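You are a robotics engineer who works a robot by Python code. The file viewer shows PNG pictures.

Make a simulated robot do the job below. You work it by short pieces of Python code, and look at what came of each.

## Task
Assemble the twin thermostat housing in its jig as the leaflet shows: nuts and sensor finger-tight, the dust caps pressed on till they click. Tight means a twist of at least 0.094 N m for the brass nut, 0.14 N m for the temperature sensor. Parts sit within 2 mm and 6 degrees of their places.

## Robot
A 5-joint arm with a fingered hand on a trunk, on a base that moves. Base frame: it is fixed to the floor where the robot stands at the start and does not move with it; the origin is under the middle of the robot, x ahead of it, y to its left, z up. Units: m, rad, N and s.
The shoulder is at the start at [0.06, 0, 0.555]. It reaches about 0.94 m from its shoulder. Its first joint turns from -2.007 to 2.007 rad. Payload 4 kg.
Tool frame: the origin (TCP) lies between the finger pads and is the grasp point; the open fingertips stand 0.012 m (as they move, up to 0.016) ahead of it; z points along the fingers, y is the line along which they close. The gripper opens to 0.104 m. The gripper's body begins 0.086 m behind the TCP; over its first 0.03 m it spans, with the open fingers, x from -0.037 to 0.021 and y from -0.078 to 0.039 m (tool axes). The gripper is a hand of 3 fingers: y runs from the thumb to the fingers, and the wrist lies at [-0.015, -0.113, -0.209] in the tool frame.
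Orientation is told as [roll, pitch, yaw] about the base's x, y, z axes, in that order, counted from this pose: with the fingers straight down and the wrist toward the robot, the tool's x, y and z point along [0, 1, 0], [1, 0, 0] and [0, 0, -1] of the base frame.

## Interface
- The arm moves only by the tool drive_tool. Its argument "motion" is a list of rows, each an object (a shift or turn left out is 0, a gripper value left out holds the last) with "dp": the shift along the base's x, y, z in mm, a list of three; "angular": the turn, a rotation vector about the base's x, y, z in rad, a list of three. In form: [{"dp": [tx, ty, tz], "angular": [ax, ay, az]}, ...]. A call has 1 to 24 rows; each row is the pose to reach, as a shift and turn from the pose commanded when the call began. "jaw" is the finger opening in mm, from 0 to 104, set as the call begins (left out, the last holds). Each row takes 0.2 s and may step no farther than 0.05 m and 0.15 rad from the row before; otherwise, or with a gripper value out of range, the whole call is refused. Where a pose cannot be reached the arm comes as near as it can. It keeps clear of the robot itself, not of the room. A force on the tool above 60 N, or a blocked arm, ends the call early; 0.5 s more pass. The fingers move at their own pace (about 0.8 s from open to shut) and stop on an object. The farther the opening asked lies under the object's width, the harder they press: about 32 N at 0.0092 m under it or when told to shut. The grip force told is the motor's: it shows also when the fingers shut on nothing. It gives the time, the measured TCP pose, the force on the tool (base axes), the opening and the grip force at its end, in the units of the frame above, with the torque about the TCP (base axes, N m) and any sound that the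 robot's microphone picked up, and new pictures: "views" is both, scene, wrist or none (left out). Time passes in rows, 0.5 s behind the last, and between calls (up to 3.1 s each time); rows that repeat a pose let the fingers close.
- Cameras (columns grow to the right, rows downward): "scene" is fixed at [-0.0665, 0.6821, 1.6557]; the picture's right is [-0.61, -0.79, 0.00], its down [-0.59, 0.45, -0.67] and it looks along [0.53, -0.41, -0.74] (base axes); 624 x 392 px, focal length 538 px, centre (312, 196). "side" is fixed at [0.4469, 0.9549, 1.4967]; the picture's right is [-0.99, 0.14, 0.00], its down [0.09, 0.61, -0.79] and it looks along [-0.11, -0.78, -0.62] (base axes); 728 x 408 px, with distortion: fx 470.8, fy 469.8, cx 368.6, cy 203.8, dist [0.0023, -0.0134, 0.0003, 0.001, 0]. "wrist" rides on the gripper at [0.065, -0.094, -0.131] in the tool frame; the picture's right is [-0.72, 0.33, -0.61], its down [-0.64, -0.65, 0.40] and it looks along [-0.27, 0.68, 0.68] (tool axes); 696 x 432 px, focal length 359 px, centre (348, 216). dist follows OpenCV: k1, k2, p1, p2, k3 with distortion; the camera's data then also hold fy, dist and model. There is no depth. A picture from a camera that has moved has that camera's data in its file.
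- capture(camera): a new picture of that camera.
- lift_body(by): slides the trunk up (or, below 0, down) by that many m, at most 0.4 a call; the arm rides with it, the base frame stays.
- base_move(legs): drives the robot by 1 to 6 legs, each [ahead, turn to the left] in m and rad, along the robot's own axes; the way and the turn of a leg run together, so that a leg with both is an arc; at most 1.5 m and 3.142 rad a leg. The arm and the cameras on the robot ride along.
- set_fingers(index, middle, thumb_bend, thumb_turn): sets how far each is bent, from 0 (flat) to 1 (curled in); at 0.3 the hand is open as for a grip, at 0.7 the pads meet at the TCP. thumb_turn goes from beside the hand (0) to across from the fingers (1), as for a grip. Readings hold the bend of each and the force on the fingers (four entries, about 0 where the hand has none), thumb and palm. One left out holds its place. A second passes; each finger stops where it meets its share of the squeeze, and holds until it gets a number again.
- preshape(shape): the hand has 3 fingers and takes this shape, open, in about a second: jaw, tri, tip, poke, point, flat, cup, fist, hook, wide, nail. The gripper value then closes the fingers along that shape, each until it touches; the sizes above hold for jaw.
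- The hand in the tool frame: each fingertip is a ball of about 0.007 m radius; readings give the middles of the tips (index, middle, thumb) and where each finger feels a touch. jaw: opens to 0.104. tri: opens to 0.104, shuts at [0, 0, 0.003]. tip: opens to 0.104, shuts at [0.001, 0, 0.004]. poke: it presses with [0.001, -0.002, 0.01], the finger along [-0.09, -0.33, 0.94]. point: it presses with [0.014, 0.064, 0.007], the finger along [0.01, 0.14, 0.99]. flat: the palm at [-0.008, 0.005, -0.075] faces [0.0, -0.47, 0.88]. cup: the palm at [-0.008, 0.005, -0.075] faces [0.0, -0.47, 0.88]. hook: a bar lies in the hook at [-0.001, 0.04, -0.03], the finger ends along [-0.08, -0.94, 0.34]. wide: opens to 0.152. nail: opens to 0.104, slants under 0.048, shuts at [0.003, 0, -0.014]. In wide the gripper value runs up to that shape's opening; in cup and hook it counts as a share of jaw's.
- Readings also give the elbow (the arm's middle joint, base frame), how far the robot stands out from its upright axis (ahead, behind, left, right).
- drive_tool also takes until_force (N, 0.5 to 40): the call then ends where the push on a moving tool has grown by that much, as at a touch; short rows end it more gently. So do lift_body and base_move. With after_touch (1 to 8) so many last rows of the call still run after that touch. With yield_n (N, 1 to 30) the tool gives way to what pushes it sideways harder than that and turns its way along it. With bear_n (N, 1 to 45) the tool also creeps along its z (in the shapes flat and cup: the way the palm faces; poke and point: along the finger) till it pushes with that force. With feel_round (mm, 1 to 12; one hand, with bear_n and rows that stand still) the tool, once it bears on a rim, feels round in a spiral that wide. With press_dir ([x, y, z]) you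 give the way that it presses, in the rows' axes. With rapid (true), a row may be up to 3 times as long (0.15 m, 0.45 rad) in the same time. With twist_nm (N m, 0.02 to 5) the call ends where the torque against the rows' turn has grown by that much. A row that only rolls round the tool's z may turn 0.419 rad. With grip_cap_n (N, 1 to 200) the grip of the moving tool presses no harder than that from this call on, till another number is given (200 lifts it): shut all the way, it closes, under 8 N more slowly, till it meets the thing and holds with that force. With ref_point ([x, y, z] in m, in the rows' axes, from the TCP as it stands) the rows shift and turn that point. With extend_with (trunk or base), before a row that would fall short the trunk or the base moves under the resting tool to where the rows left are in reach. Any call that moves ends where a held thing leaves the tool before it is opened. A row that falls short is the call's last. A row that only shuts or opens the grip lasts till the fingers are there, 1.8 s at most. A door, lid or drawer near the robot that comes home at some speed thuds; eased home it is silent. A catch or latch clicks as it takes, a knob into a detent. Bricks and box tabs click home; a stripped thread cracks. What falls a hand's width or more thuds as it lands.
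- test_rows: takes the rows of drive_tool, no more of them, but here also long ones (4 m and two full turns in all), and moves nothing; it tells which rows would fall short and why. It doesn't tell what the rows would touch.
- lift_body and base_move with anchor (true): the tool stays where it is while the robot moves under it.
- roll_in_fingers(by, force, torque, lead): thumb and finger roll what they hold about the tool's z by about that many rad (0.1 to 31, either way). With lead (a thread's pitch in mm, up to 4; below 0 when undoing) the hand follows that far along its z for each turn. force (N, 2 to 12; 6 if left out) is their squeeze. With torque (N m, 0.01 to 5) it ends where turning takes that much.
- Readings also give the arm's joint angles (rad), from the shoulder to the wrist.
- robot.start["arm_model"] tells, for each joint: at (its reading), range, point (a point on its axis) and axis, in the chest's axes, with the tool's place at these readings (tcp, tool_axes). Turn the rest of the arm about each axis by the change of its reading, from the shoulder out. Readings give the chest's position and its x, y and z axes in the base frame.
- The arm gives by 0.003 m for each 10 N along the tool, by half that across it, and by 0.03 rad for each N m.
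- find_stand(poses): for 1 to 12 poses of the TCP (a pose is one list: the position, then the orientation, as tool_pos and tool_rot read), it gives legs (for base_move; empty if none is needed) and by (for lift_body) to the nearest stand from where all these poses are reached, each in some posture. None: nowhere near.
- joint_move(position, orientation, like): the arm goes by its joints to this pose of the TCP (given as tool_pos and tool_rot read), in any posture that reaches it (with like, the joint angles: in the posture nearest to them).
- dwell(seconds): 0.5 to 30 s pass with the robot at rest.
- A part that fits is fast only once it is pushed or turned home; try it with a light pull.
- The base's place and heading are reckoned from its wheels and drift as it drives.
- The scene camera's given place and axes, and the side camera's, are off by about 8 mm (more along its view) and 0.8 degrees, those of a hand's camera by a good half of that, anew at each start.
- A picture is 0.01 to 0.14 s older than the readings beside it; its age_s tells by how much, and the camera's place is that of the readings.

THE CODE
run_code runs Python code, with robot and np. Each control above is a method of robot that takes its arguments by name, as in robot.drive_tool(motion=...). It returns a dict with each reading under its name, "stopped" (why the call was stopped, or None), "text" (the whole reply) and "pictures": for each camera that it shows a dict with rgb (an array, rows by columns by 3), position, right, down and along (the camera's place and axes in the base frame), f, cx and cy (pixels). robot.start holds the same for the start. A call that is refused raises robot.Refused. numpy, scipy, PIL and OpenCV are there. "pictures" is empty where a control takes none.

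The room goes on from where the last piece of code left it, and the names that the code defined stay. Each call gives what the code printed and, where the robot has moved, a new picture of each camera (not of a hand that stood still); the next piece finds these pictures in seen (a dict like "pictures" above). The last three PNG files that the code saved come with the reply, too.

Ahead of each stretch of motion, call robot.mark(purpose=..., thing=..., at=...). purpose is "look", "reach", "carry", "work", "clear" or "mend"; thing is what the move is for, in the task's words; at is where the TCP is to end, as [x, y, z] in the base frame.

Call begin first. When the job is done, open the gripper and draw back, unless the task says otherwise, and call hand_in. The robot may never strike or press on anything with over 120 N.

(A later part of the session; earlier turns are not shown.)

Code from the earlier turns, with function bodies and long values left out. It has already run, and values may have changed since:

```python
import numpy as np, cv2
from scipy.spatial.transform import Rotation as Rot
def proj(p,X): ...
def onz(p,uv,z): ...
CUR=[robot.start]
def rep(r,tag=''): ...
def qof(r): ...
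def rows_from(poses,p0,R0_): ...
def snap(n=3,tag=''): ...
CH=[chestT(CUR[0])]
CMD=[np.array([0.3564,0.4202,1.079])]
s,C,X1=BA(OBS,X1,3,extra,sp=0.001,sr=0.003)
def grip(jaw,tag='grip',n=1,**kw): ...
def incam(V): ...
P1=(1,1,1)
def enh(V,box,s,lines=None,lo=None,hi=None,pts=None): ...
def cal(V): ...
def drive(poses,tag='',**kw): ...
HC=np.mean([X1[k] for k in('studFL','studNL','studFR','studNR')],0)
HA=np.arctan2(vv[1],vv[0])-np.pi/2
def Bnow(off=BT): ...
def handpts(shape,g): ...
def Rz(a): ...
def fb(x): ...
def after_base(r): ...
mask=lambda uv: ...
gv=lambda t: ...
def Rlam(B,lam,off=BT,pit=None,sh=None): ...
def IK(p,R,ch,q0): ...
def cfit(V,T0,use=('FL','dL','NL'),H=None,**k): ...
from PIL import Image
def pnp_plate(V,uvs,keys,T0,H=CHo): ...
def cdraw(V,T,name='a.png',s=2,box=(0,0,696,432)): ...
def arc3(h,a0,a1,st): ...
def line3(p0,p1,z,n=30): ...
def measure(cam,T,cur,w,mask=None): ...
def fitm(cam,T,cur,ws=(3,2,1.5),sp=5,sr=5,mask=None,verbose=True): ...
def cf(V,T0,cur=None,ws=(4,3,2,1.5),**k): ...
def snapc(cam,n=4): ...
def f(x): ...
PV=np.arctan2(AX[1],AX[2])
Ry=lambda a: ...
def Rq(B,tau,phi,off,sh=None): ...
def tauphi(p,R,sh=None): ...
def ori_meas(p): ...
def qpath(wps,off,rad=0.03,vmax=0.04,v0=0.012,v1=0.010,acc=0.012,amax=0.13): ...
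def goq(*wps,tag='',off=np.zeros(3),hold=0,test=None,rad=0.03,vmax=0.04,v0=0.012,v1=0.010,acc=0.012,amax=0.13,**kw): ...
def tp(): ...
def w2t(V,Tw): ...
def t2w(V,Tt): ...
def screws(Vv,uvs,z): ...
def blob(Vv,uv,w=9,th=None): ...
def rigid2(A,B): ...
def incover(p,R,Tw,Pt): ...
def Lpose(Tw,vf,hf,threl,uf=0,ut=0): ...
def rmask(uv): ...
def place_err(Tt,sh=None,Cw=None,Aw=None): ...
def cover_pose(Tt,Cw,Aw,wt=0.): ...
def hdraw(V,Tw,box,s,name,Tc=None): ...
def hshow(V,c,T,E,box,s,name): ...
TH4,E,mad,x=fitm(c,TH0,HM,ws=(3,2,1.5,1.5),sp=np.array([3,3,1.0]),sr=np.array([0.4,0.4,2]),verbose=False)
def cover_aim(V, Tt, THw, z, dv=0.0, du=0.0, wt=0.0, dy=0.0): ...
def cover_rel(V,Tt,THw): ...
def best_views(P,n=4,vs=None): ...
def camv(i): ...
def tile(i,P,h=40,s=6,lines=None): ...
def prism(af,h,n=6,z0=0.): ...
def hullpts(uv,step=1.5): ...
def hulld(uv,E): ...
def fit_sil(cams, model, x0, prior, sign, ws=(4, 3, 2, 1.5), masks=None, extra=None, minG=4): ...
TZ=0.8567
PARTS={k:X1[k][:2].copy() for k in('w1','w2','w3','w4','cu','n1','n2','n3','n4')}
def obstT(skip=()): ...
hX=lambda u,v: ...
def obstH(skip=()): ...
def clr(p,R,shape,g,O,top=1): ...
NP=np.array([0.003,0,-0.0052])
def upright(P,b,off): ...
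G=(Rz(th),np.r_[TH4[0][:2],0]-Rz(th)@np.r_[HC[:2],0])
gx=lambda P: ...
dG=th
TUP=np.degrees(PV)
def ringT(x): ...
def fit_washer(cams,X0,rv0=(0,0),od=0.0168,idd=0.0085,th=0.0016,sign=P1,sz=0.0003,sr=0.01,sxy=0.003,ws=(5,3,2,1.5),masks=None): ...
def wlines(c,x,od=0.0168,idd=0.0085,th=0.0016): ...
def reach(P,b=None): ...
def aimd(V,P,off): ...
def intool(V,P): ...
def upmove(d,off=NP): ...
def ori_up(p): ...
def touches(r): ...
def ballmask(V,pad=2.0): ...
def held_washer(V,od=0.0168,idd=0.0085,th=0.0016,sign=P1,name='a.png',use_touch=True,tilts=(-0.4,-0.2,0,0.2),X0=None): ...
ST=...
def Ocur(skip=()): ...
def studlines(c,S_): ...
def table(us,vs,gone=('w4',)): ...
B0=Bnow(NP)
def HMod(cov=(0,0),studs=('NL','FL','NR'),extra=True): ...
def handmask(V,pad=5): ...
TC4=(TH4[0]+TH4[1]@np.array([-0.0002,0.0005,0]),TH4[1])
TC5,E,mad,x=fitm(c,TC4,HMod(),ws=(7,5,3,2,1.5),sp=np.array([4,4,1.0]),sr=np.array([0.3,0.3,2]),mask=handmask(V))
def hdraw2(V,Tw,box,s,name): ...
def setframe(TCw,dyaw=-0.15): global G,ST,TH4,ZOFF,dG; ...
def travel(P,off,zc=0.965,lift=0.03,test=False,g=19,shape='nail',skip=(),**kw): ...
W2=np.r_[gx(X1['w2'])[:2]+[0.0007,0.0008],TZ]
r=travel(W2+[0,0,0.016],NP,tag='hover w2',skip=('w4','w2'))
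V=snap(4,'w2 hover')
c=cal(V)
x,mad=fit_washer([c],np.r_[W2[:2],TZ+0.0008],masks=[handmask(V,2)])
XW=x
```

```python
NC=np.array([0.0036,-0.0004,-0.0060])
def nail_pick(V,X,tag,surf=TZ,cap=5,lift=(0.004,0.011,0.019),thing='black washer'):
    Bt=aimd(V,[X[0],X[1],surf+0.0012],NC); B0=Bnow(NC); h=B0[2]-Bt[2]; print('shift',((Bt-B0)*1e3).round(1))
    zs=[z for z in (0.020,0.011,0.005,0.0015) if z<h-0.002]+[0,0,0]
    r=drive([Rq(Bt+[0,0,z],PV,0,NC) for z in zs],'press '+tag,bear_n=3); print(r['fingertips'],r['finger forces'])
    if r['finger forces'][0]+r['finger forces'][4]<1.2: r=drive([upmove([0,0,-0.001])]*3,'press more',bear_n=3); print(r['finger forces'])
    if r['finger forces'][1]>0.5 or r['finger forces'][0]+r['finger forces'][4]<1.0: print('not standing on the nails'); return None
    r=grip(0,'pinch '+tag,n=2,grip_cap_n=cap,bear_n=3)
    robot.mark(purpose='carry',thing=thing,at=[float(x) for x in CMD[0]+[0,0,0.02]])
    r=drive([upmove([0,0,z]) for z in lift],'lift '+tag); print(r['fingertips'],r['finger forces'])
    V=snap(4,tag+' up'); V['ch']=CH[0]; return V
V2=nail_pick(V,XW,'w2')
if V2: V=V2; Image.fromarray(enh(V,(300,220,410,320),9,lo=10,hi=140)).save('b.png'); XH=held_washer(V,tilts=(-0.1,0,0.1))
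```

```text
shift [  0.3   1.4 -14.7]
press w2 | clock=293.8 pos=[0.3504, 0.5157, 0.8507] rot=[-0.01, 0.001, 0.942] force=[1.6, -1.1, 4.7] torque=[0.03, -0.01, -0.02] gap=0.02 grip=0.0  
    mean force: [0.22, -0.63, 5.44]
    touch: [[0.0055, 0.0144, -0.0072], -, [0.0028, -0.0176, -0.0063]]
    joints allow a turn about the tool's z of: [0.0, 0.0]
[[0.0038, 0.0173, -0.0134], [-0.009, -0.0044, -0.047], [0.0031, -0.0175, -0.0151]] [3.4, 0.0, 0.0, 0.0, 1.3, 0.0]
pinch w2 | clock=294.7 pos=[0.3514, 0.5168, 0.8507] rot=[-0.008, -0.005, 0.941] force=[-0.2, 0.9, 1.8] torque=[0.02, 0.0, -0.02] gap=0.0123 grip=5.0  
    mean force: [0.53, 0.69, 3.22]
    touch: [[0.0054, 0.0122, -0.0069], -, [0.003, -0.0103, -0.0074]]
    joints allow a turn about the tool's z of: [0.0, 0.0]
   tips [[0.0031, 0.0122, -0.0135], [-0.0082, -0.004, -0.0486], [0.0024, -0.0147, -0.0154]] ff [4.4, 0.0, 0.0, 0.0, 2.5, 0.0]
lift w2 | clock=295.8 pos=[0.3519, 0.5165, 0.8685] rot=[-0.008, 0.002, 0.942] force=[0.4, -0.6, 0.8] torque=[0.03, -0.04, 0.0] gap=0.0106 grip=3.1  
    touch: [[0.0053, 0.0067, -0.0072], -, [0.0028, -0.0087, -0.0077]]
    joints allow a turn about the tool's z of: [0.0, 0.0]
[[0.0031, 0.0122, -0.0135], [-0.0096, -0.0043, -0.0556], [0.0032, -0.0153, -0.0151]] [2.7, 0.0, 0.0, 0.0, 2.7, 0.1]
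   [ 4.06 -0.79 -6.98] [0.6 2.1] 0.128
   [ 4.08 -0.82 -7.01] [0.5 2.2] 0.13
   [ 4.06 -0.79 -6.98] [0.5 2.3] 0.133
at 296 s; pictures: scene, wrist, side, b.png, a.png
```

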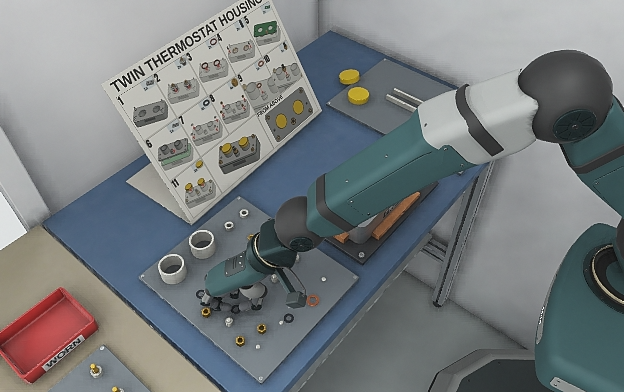

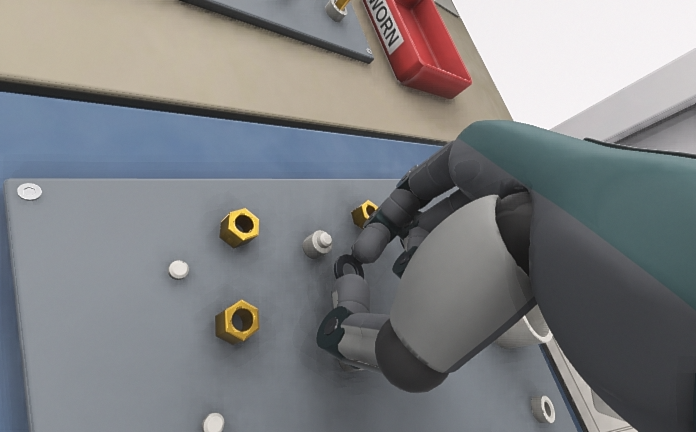

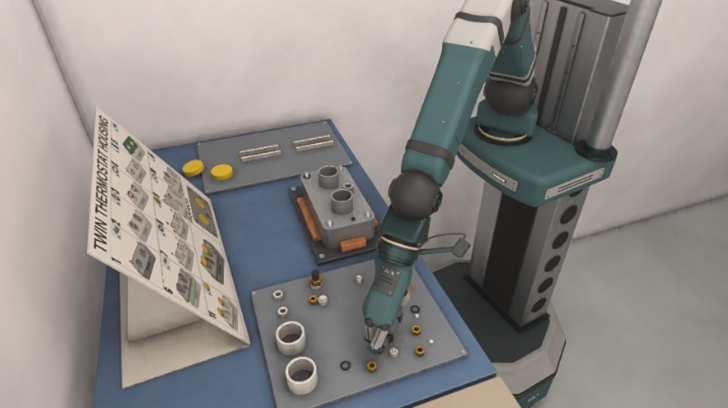

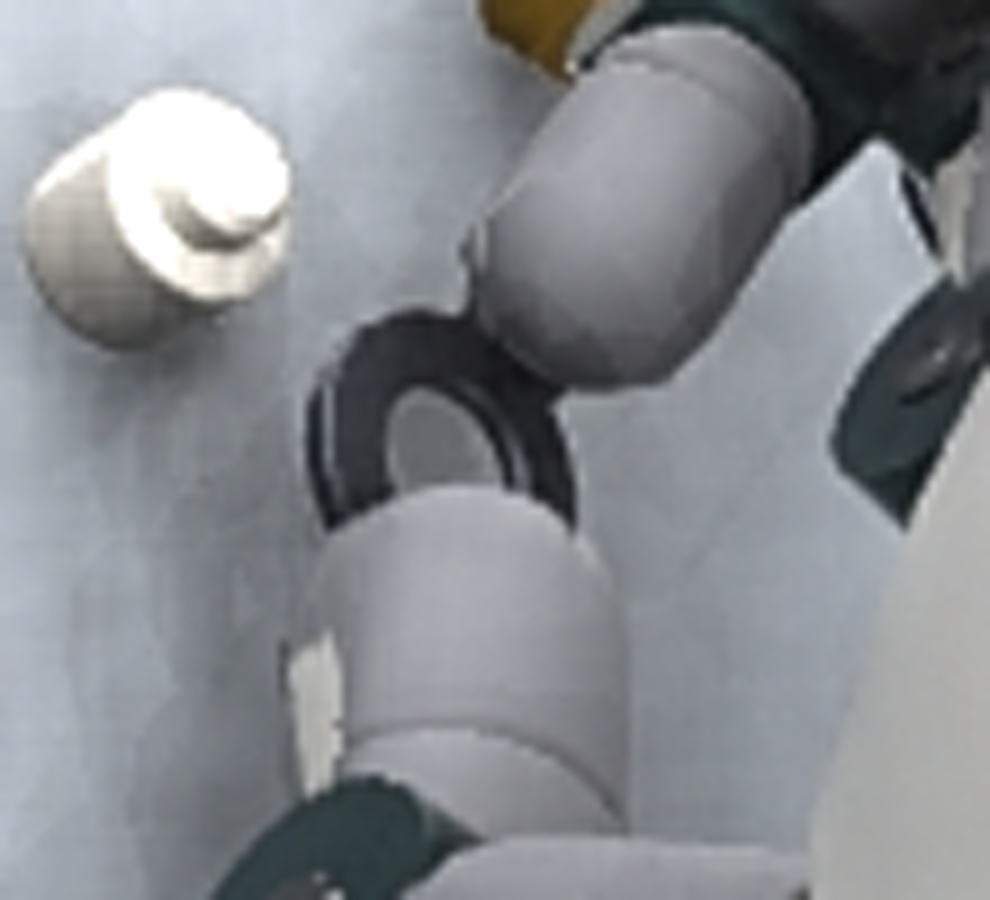

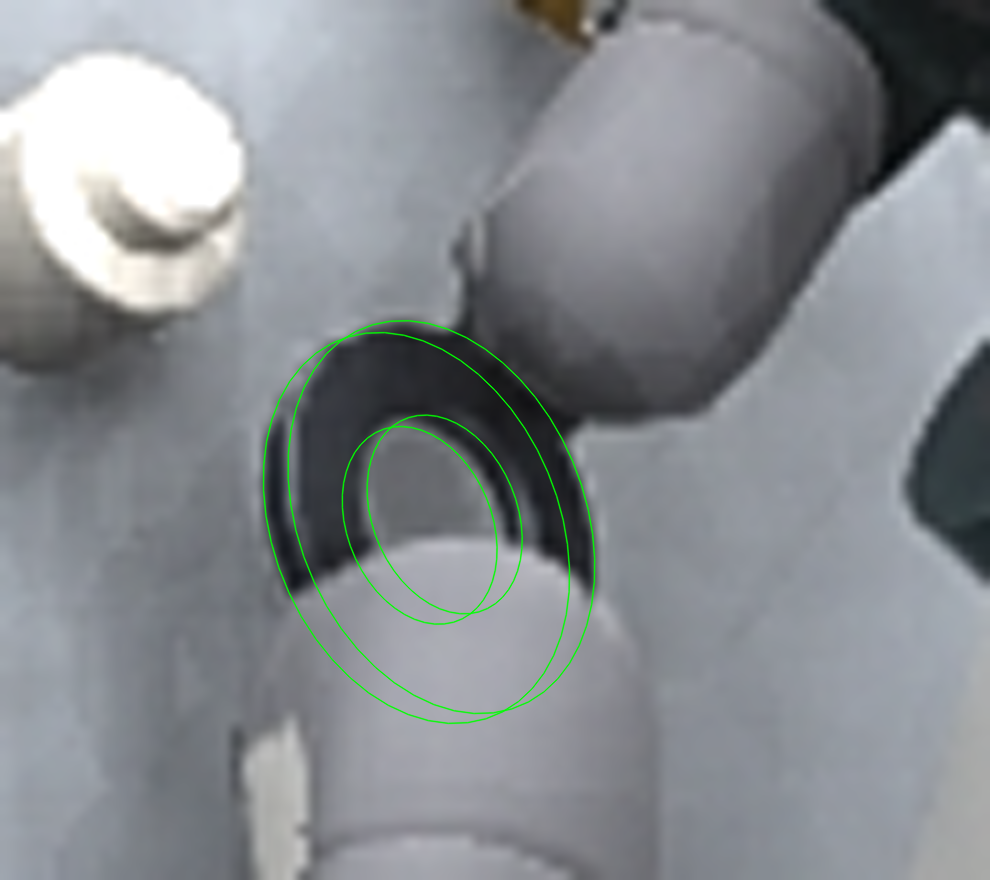

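```python
def fit_stud(V,S0,name='a.png',w=(3,2,1.5)):
    c=cal(V); hm=handmask(V,2); wm=lambda uv:hm(uv)&(np.linalg.norm(uv-[347,273],axis=1)>17)
    Pm=np.vstack([prism(0.0078,0.0095,32,-0.0105),prism(0.0059,0,32,0)[:32]])
    x,mad,E=fit_sil([c],lambda x:np.r_[x,S0[2]]+Pm,S0[:2],[0.002,0.002],None,ws=w,masks=[wm],extra=lambda x:[(np.r_[x,S0[2]],np.eye(3),0.00295,None)],minG=3)
    S1_=np.r_[x,S0[2]]; print('stud',((S1_-S0)*1e3).round(2),round(mad,2),intool(V,S1_))
    Image.fromarray(enh(V,(290,235,380,315),11,lo=20,hi=220,lines=studlines(c,S1_)[:2])).save(name); return S1_
off=XH[:3].copy(); S_=ST['NL']
robot.mark(purpose='carry',thing='black washer',at=[float(S_[0]),float(S_[1]),0.909])
r=travel(S_+[0,0,0.021],off,zc=0.955,lift=0.012,tag='w2 over NL',skip=('w4','w2','NL'),g=10,v1=0.006)
V=snap(4,'w2 over'); V['ch']=CH[0]
XH=held_washer(V,tilts=(0,),X0=XH[:3],name='b.png'); Sm=fit_stud(V,S_)
```

```text
11 clear [(14.0, 'mPIP', 'neckL', 10), (23.2, 'mPIP', 'neckL', 9), (27.2, 'itip', 'pE', 0)]
w2 over NL | clock=298.2 pos=[0.3494, 0.2938, 0.9483] rot=[-0.003, -0.001, 0.65] force=[-0.1, -0.1, 0.0] torque=[0.04, 0.0, 0.0] gap=0.0 grip=0.0 STOP: stopped in row 10: the held thing left the tool; the commanded pose is now the measured one
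    joints allow a turn about the tool's z of: [0.0, 0.0]
    heard: thud
    stopped in row 10: the held thing left the tool; the commanded pose is now the measured one
   [ 4.87 -0.54 -6.95] [ 1.6 -0.1] 0.444
stud [-0.98  1.49  0.  ] 0.26 [-31.68 -26.62  27.39]
at 298 s; pictures: scene, wrist, side, b.png, a.png
```

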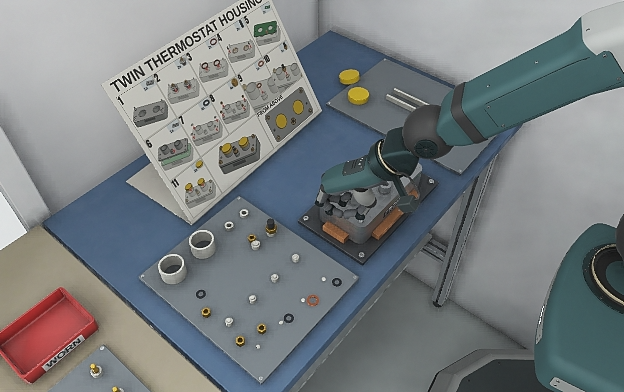

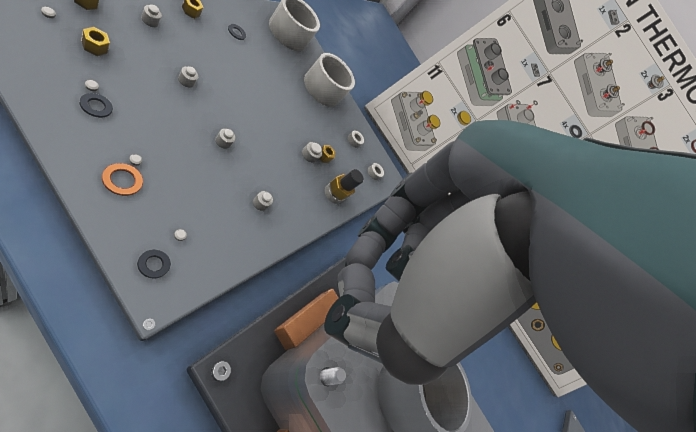

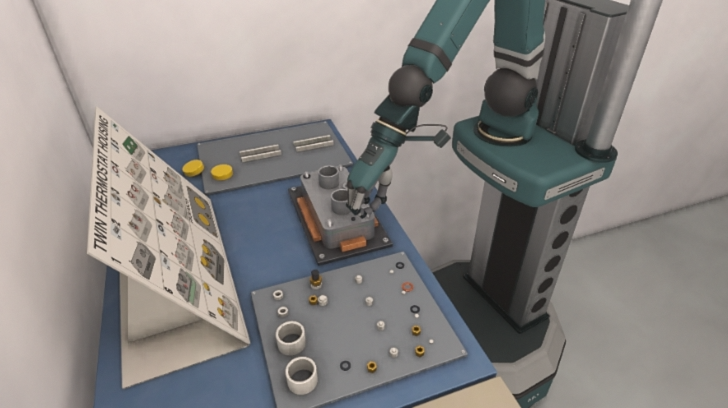

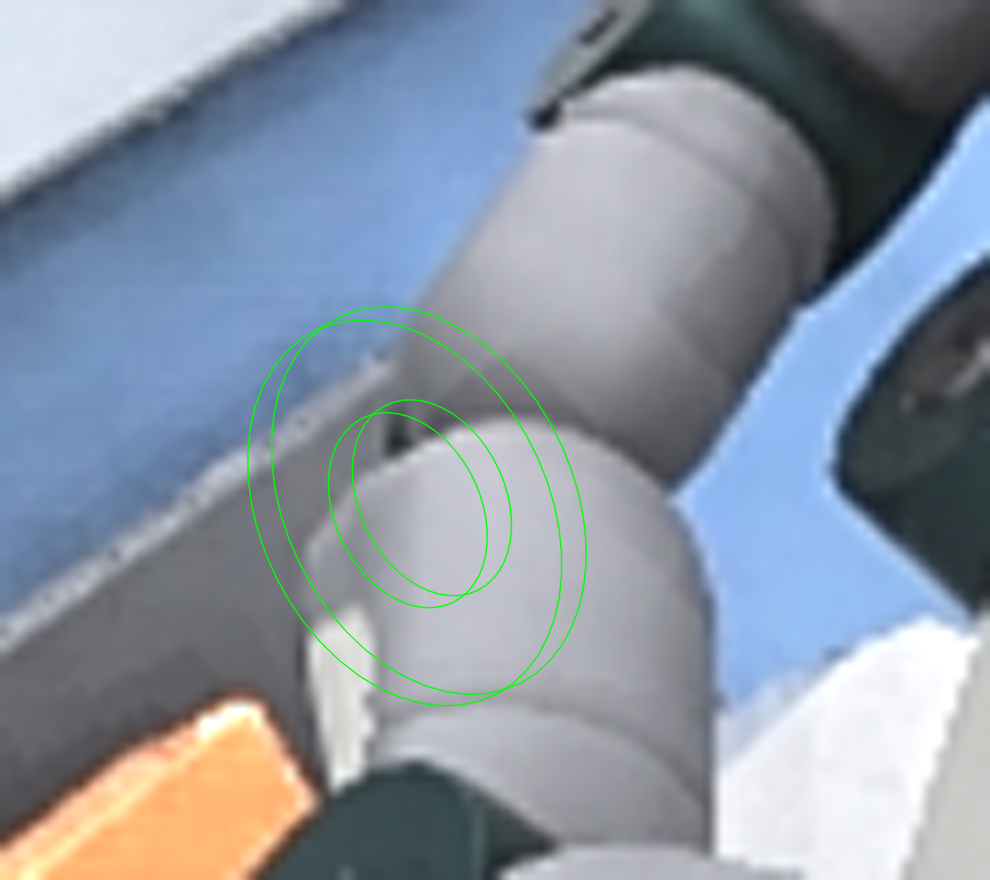

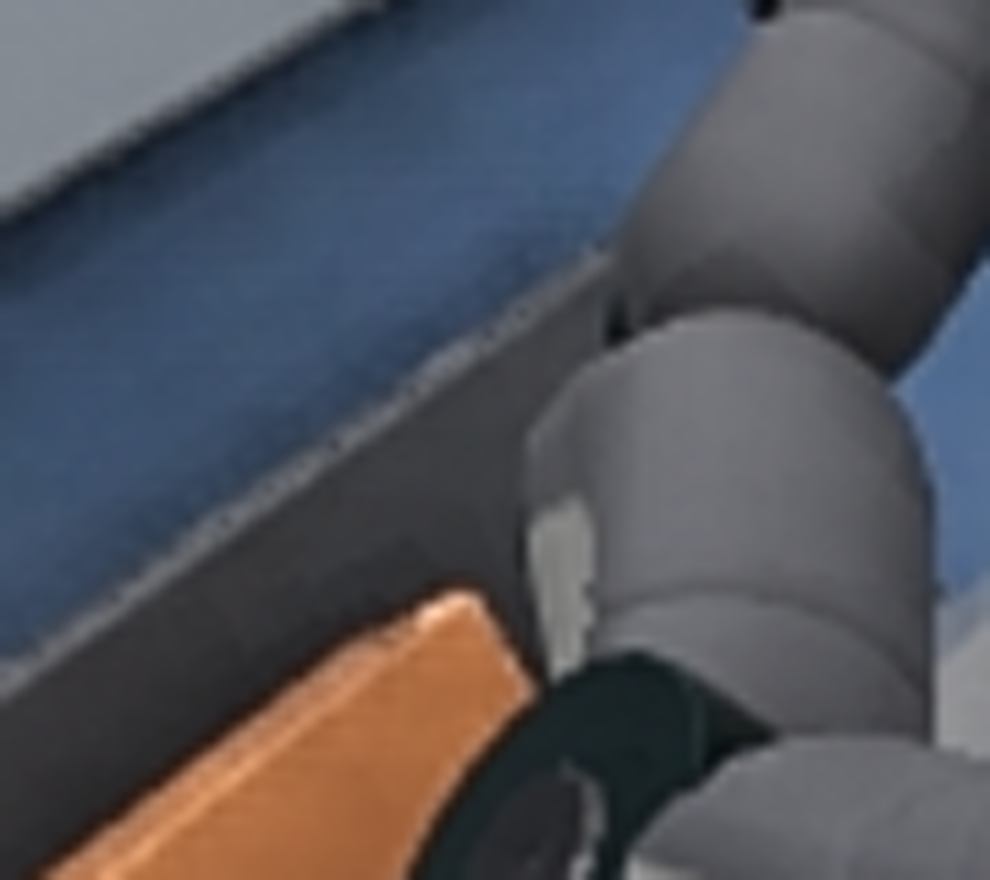

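```python
c=cal(V); P0=onz(c,(154,264),TZ+0.001); x,mad=fit_washer([c],np.r_[P0[:2],TZ+0.0008]); print(x.round(4),mad); XW=x
PARTS['w2']=(G[0].T@(x[:3]-G[1]))[:2]; PARTS['w4']=np.array([0.,0.])
print('q4 rel',(gx(X1['q4'])-x[:3])*1e3)
for g_ in(19,17):
    p,R=Rq([*x[:2],TZ],PV,0,NC); print(clr(p,R,'nail',g_,Ocur(('w2',)),3),IK(p,R,CH[0],qof(CUR[0]))[0].round(2),(gx(X1['q4'])-p)@R*1e3)
Vp=gv('w2 up'); Image.fromarray(np.hstack([enh(gv(t),(325,240,385,290),11,lo=10,hi=110) for t in('w4 up','w2 up')])).save('a.png')
```

```text
[ 0.2992  0.3442  0.858   0.0026 -0.0031] 0.16256034321054358
q4 rel [17.4936 15.0666  0.9259]
[(-0.8, 'itip', 'q4'), (5.4, 'iDIP', 'q4'), (6.0, 'imid', 'q4')] [-0.4   0.32  2.32 -0.14  0.  ] [ 1.7015 22.6092 -8.264 ]
[(-0.6, 'itip', 'q4'), (5.4, 'iDIP', 'q4'), (5.7, 'imid', 'q4')] [-0.4   0.32  2.32 -0.14  0.  ] [ 1.7015 22.6092 -8.264 ]
at 298 s; pictures: a.png
```

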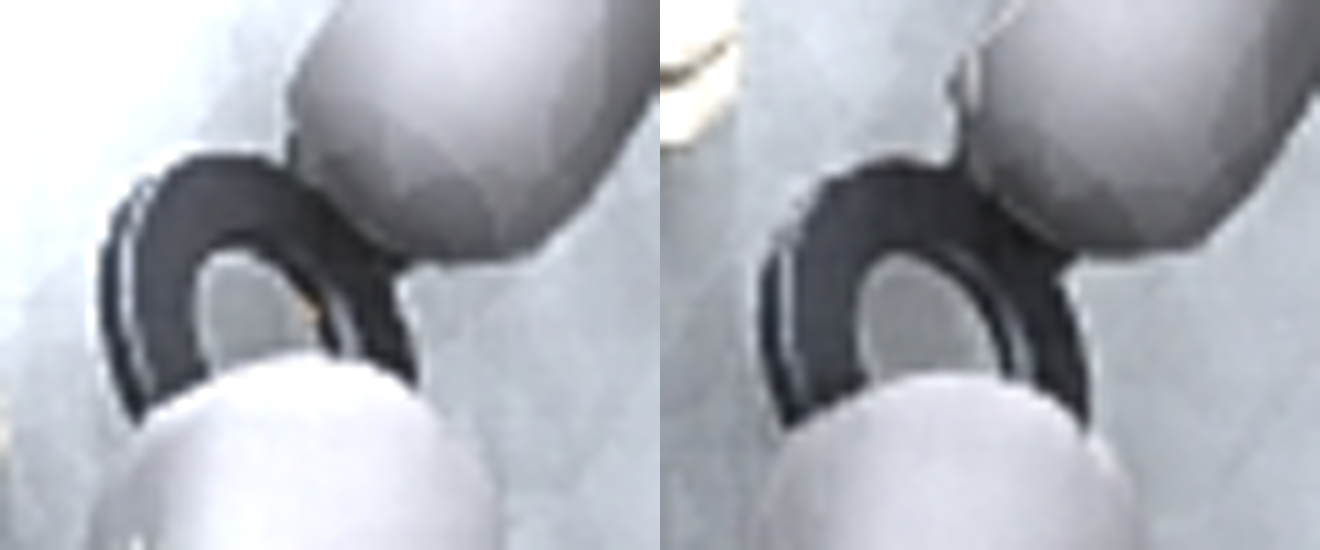

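```python
robot.mark(purpose='mend',thing='black washer',at=[float(XW[0]),float(XW[1]),0.852])
B0=Bnow(NC); Pw=np.r_[XW[:2],TZ+0.014]
r=goq((np.r_[0.3*B0[:2]+0.7*Pw[:2],0.925],TUP,0),(Pw,TUP,0),off=NC,tag='hover w2b',jaw=18,grip_cap_n=20,rad=0.03,vmax=0.03,v1=0.006)
V=snap(4,'w2b hover'); V['ch']=CH[0]; c=cal(V)
x,mad=fit_washer([c],XW[:3]*[1,1,0]+[0,0,TZ+0.0008],masks=[handmask(V,2)]); print(x.round(4),mad,intool(V,x[:3]),r['fingertips']); XW=x
Image.fromarray(enh(V,(280,210,420,330),7,lines=wlines(c,x),lo=10,hi=190)).save('a.png')
```

```text
hover w2b | clock=299.9 pos=[0.3027, 0.3409, 0.8645] rot=[-0.004, -0.006, 0.795] force=[-0.7, 0.1, -0.1] torque=[-0.02, -0.03, -0.01] gap=0.0178 grip=0.1  
    joints allow a turn about the tool's z of: [0.0, 0.0]
[0.2998 0.3447 0.8575 0.0017 0.0033] 0.1229662019922344 [ 5.23 -0.63  7.82] [[0.0038, 0.0166, -0.0145], [-0.0081, -0.0045, -0.0463], [0.0018, -0.0169, -0.0151]]
at 300 s; pictures: scene, wrist, side, a.png
```

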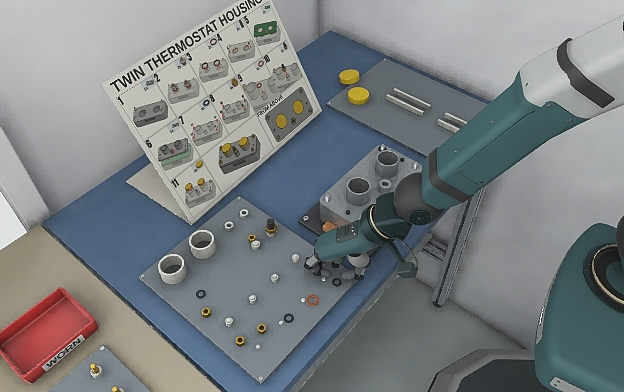

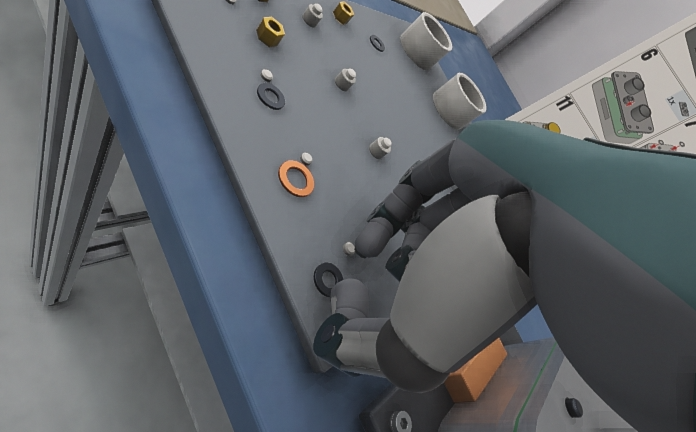

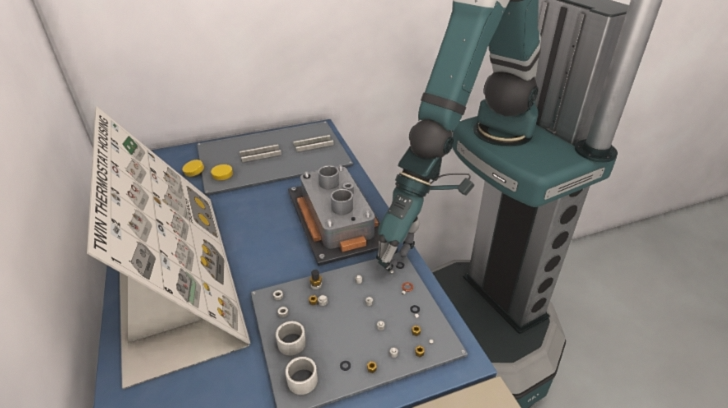

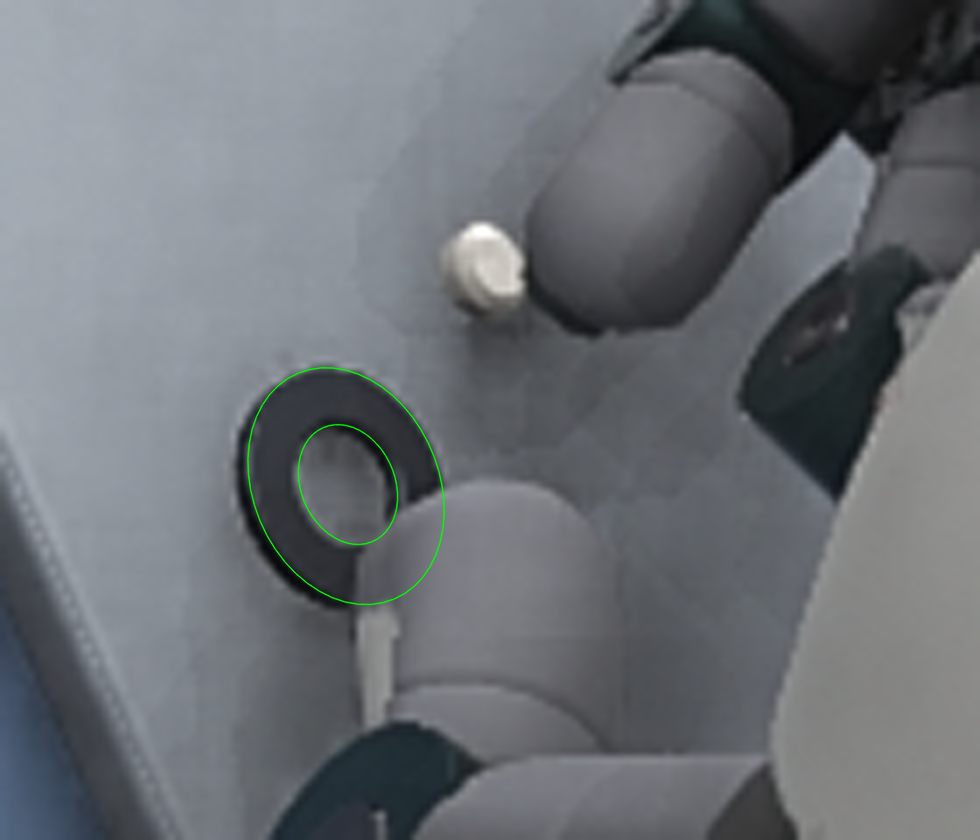

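```python
def nail_down(V,X,tag,surf=TZ,nc=NC,bear=3):
    Bt=aimd(V,[X[0],X[1],surf+0.0012],nc); B0=Bnow(nc); h=B0[2]-Bt[2]; print('shift',((Bt-B0)*1e3).round(1))
    zs=[z for z in (0.020,0.011,0.005,0.0015) if z<h-0.002]+[0,0,0]
    r=drive([Rq(Bt+[0,0,z],PV,0,nc) for z in zs],'press '+tag,bear_n=bear); print(r['fingertips'],r['finger forces'])
    if r['finger forces'][0]+r['finger forces'][4]<1.2: r=drive([upmove([0,0,-0.001])]*3,'press more',bear_n=bear); print(r['finger forces'])
    return r['finger forces'][1]<0.5 and r['finger forces'][0]+r['finger forces'][4]>1.0
if nail_down(V,XW,'w2b',nc=NC+[-0.0003,0.0012,0],bear=3.5):
    r=grip(0,'pinch w2b',n=8,grip_cap_n=6,bear_n=4)
V=snap(4,'w2b pinched'); V['ch']=CH[0]
Image.fromarray(enh(V,(315,230,395,300),12,lo=10,hi=130)).save('a.png')
```

```text
shift [ -2.3   0.3 -13.4]
press w2b | clock=301.4 pos=[0.3005, 0.3435, 0.8519] rot=[-0.003, -0.003, 0.799] force=[-0.7, 0.0, 4.6] torque=[0.05, -0.07, 0.05] gap=0.0178 grip=0.0  
    mean force: [-0.21, 0.74, 5.65]
    touch: [[0.0017, 0.0202, -0.0079], -, -]
    joints allow a turn about the tool's z of: [0.0, 0.0]
[[0.0038, 0.0166, -0.0145], [-0.0081, -0.0045, -0.0463], [0.0026, -0.0171, -0.0151]] [5.1, 0.0, 0.0, 0.0, 0.0, 0.0]
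pinch w2b | clock=303.9 pos=[0.301, 0.3433, 0.8515] rot=[-0.003, -0.003, 0.799] force=[0.2, -0.1, 3.3] torque=[0.03, -0.01, 0.05] gap=0.011 grip=5.8  
    mean force: [-0.76, 0.4, 3.41]
    touch: [[0.0027, 0.012, -0.0088], -, [0.0038, -0.0101, -0.0066]]
    joints allow a turn about the tool's z of: [0.0, 0.0]
   tips [[0.0034, 0.0118, -0.0138], [-0.0079, -0.0026, -0.0579], [0.0035, -0.015, -0.0151]] ff [8.2, 0.1, 0.1, 0.1, 5.6, 0.0]
at 304 s; pictures: scene, wrist, side, a.png
```

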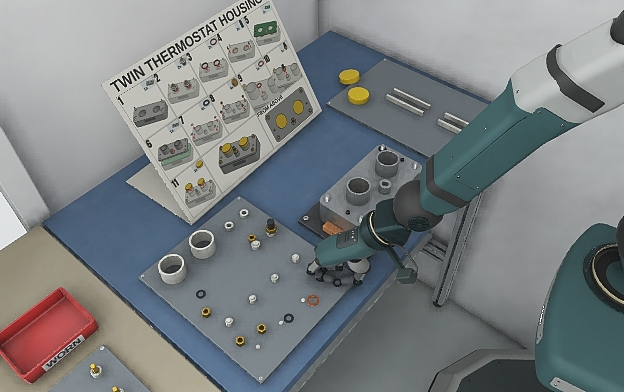

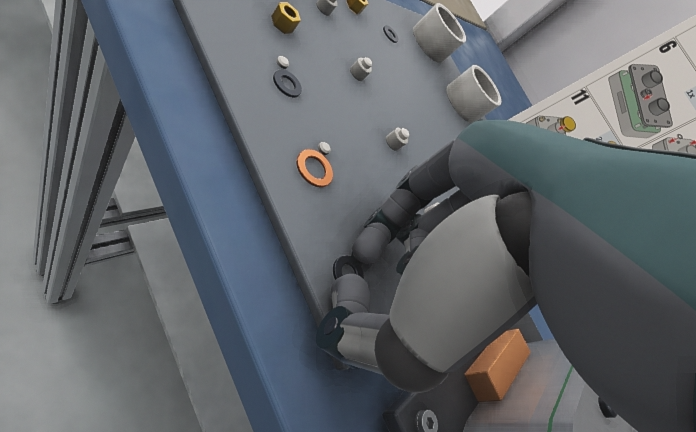

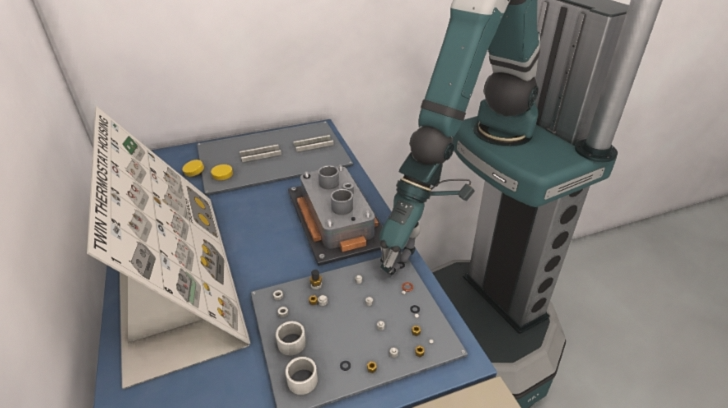

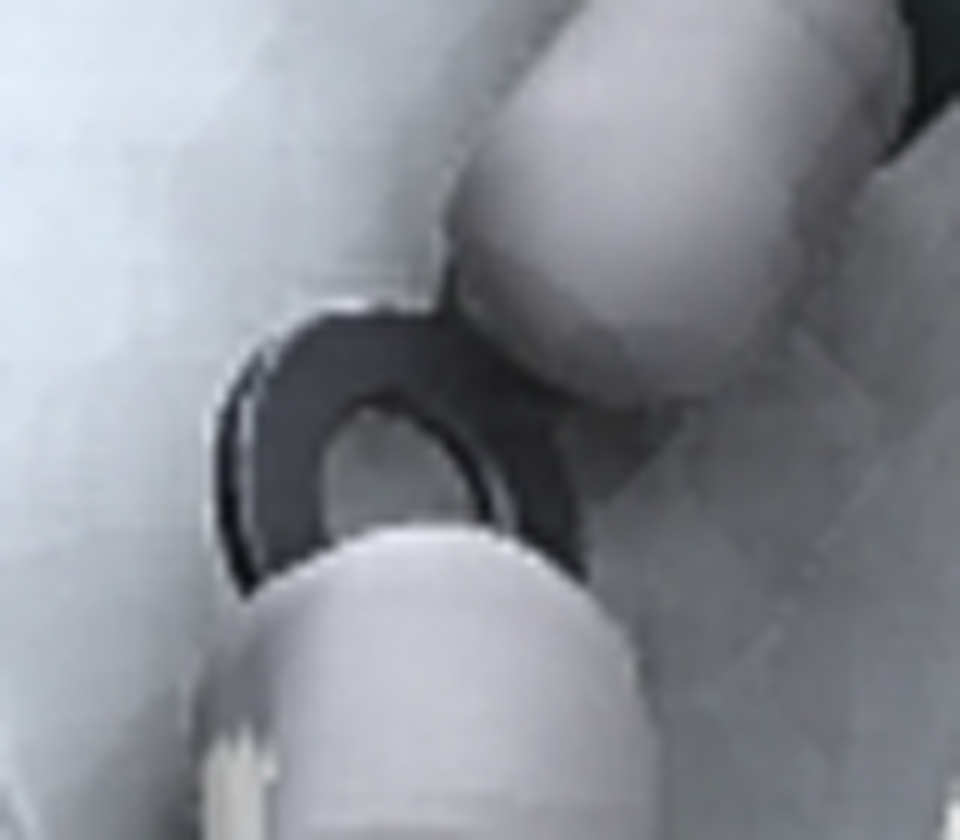

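```python
XH=held_washer(V,tilts=(0,),X0=np.array([0.004,-0.001,-0.0066]),name='b.png')
robot.mark(purpose='carry',thing='black washer',at=[float(x) for x in CMD[0]+[0,0,0.006]])
r=drive([upmove([0,0,z]) for z in (0.002,0.005,0.006,0.006,0.006,0.006,0.006,0.006)],'lift w2b',grip_cap_n=3); print(r['fingertips'],r['finger forces'])
V=snap(4,'w2b up'); V['ch']=CH[0]; XH=held_washer(V,tilts=(-0.1,0,0.1),X0=XH[:3])
```

```text
[ 3.86 -0.88 -6.22] [ 0.9 -0.8] 0.179
lift w2b | clock=305.6 pos=[0.3003, 0.3423, 0.856] rot=[-0.003, -0.001, 0.799] force=[0.3, 0.4, 0.8] torque=[-0.01, -0.03, 0.0] gap=0.0107 grip=2.6  
    mean force: [0.04, -0.19, -0.25]
    touch: [[0.004, 0.0082, -0.0068], -, [0.0028, -0.0084, -0.007]]
    joints allow a turn about the tool's z of: [0.0, 0.0]
[[0.003, 0.0123, -0.0132], [-0.0072, -0.0026, -0.0541], [0.0025, -0.0138, -0.0151]] [2.6, 0.1, 0.0, 0.0, 2.5, 0.0]
   [ 3.35 -0.57 -6.26] [ 4.4 -1.7] 0.168
   [ 3.35 -0.57 -6.26] [ 4.4 -1.7] 0.166
   [ 3.36 -0.59 -6.28] [ 4.2 -1.5] 0.195
at 306 s; pictures: scene, wrist, side, b.png, a.png
```

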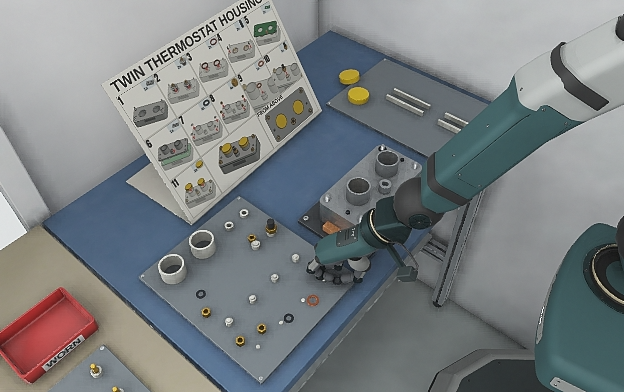

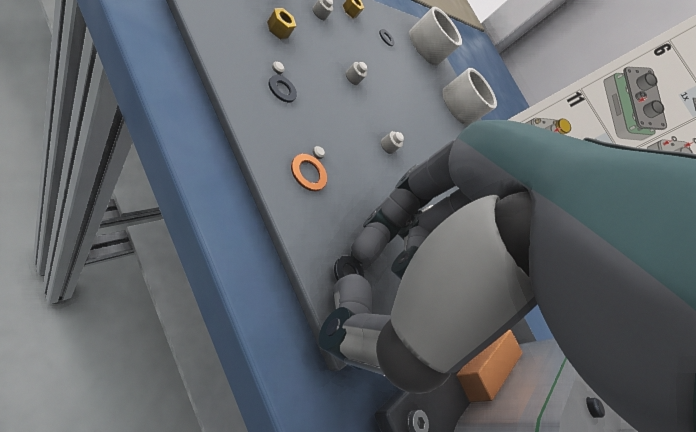

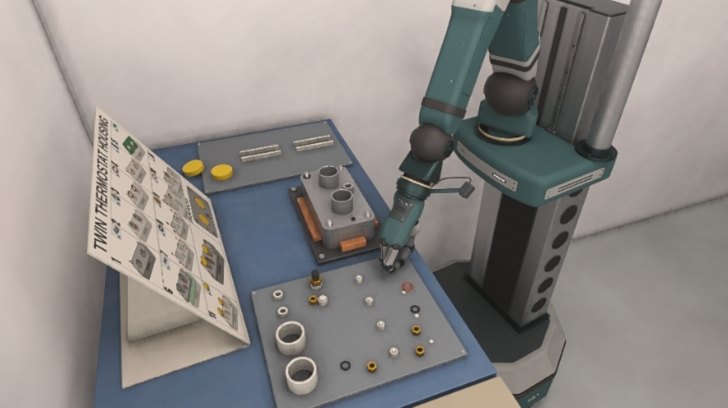

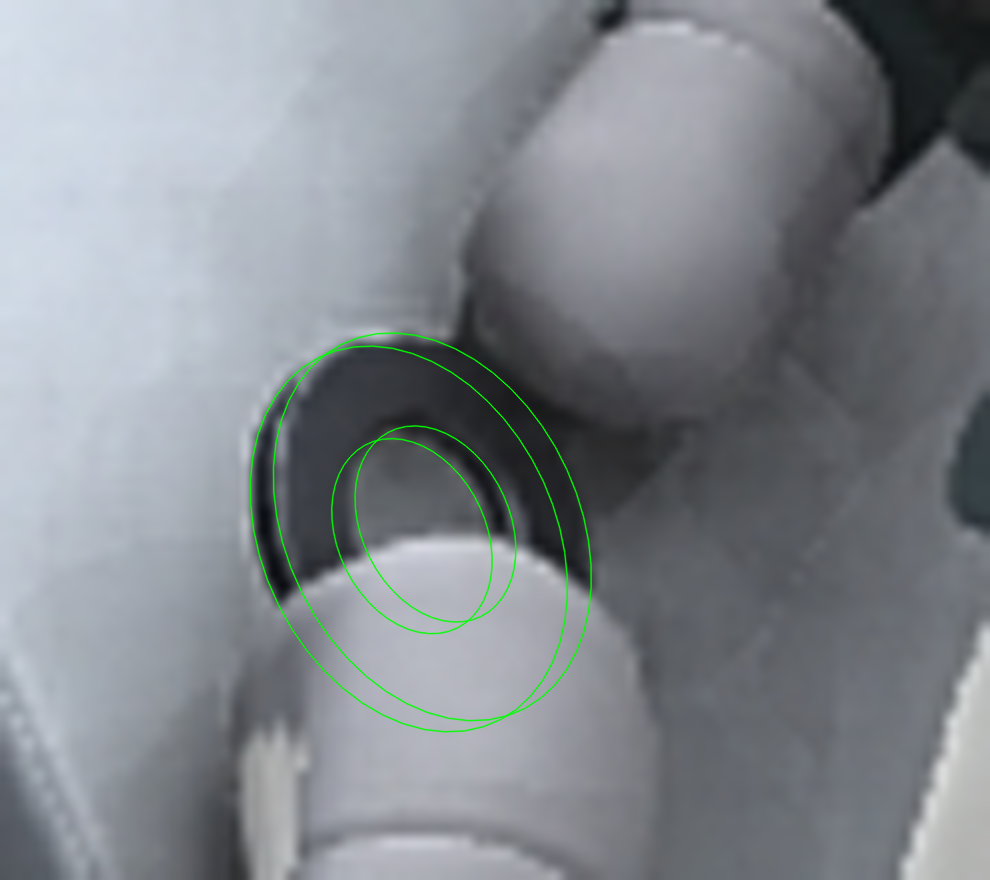

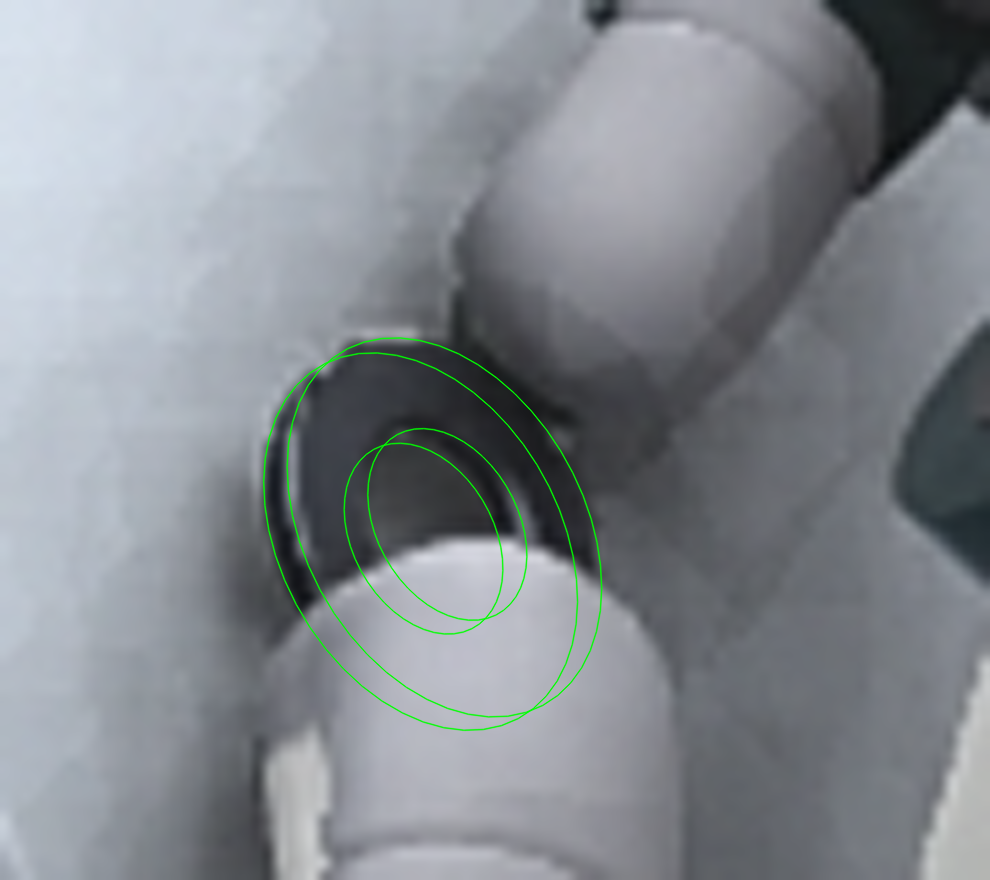

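```python
off=XH[:3].copy(); S_=ST['NL']; B0=Bnow(off)
robot.mark(purpose='carry',thing='black washer',at=[float(S_[0]),float(S_[1]),0.909])
wps=[(np.array([0.322,0.335,0.895]),TUP,0),(np.array([0.342,0.295,0.938]),TUP,0),(S_+[0,0,0.020],TUP,0)]
P_=qpath(wps,off,0.03,0.024,0.008,0.005,0.007); print(len(P_),sorted([clr(p,R,'nail',10,Ocur(('w4','w2')))[0]+(i,) for i,(p,R) in enumerate(P_)])[:4])
r=drive(P_,'w2 over NL',grip_cap_n=2.5); print(r['fingertips'],r['finger forces'])
V=snap(4,'w2 over'); V['ch']=CH[0]
if not r['stopped']: XH=held_washer(V,tilts=(0,),X0=XH[:3],name='b.png'); Sm=fit_stud(V,S_)
```

```text
9 [(12.5, 'itip', 'q4', 0), (14.1, 'mPIP', 'neckL', 8), (18.1, 'mPIP', 'neckL', 7), (19.6, 'ttip', 'NL', 6)]
w2 over NL | clock=307.8 pos=[0.3503, 0.2499, 0.9363] rot=[-0.006, -0.006, 0.568] force=[-0.7, 0.5, 0.1] torque=[0.01, -0.01, 0.02] gap=0.0106 grip=2.6  
    touch: [[0.0039, 0.0085, -0.007], -, [0.0039, -0.0091, -0.0068]]
    joints allow a turn about the tool's z of: [0.0, 0.0]
[[0.003, 0.0123, -0.0132], [-0.008, -0.0031, -0.0534], [0.003, -0.0134, -0.0148]] [2.4, 0.0, 0.0, 0.0, 2.3, 0.0]
   [ 3.87 -0.78 -6.27] [1.7 2.1] 0.341
stud [-0.92  1.42  0.  ] 0.29 [ 4.33  0.01 14.69]
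at 308 s; pictures: scene, wrist, side, b.png, a.png
```

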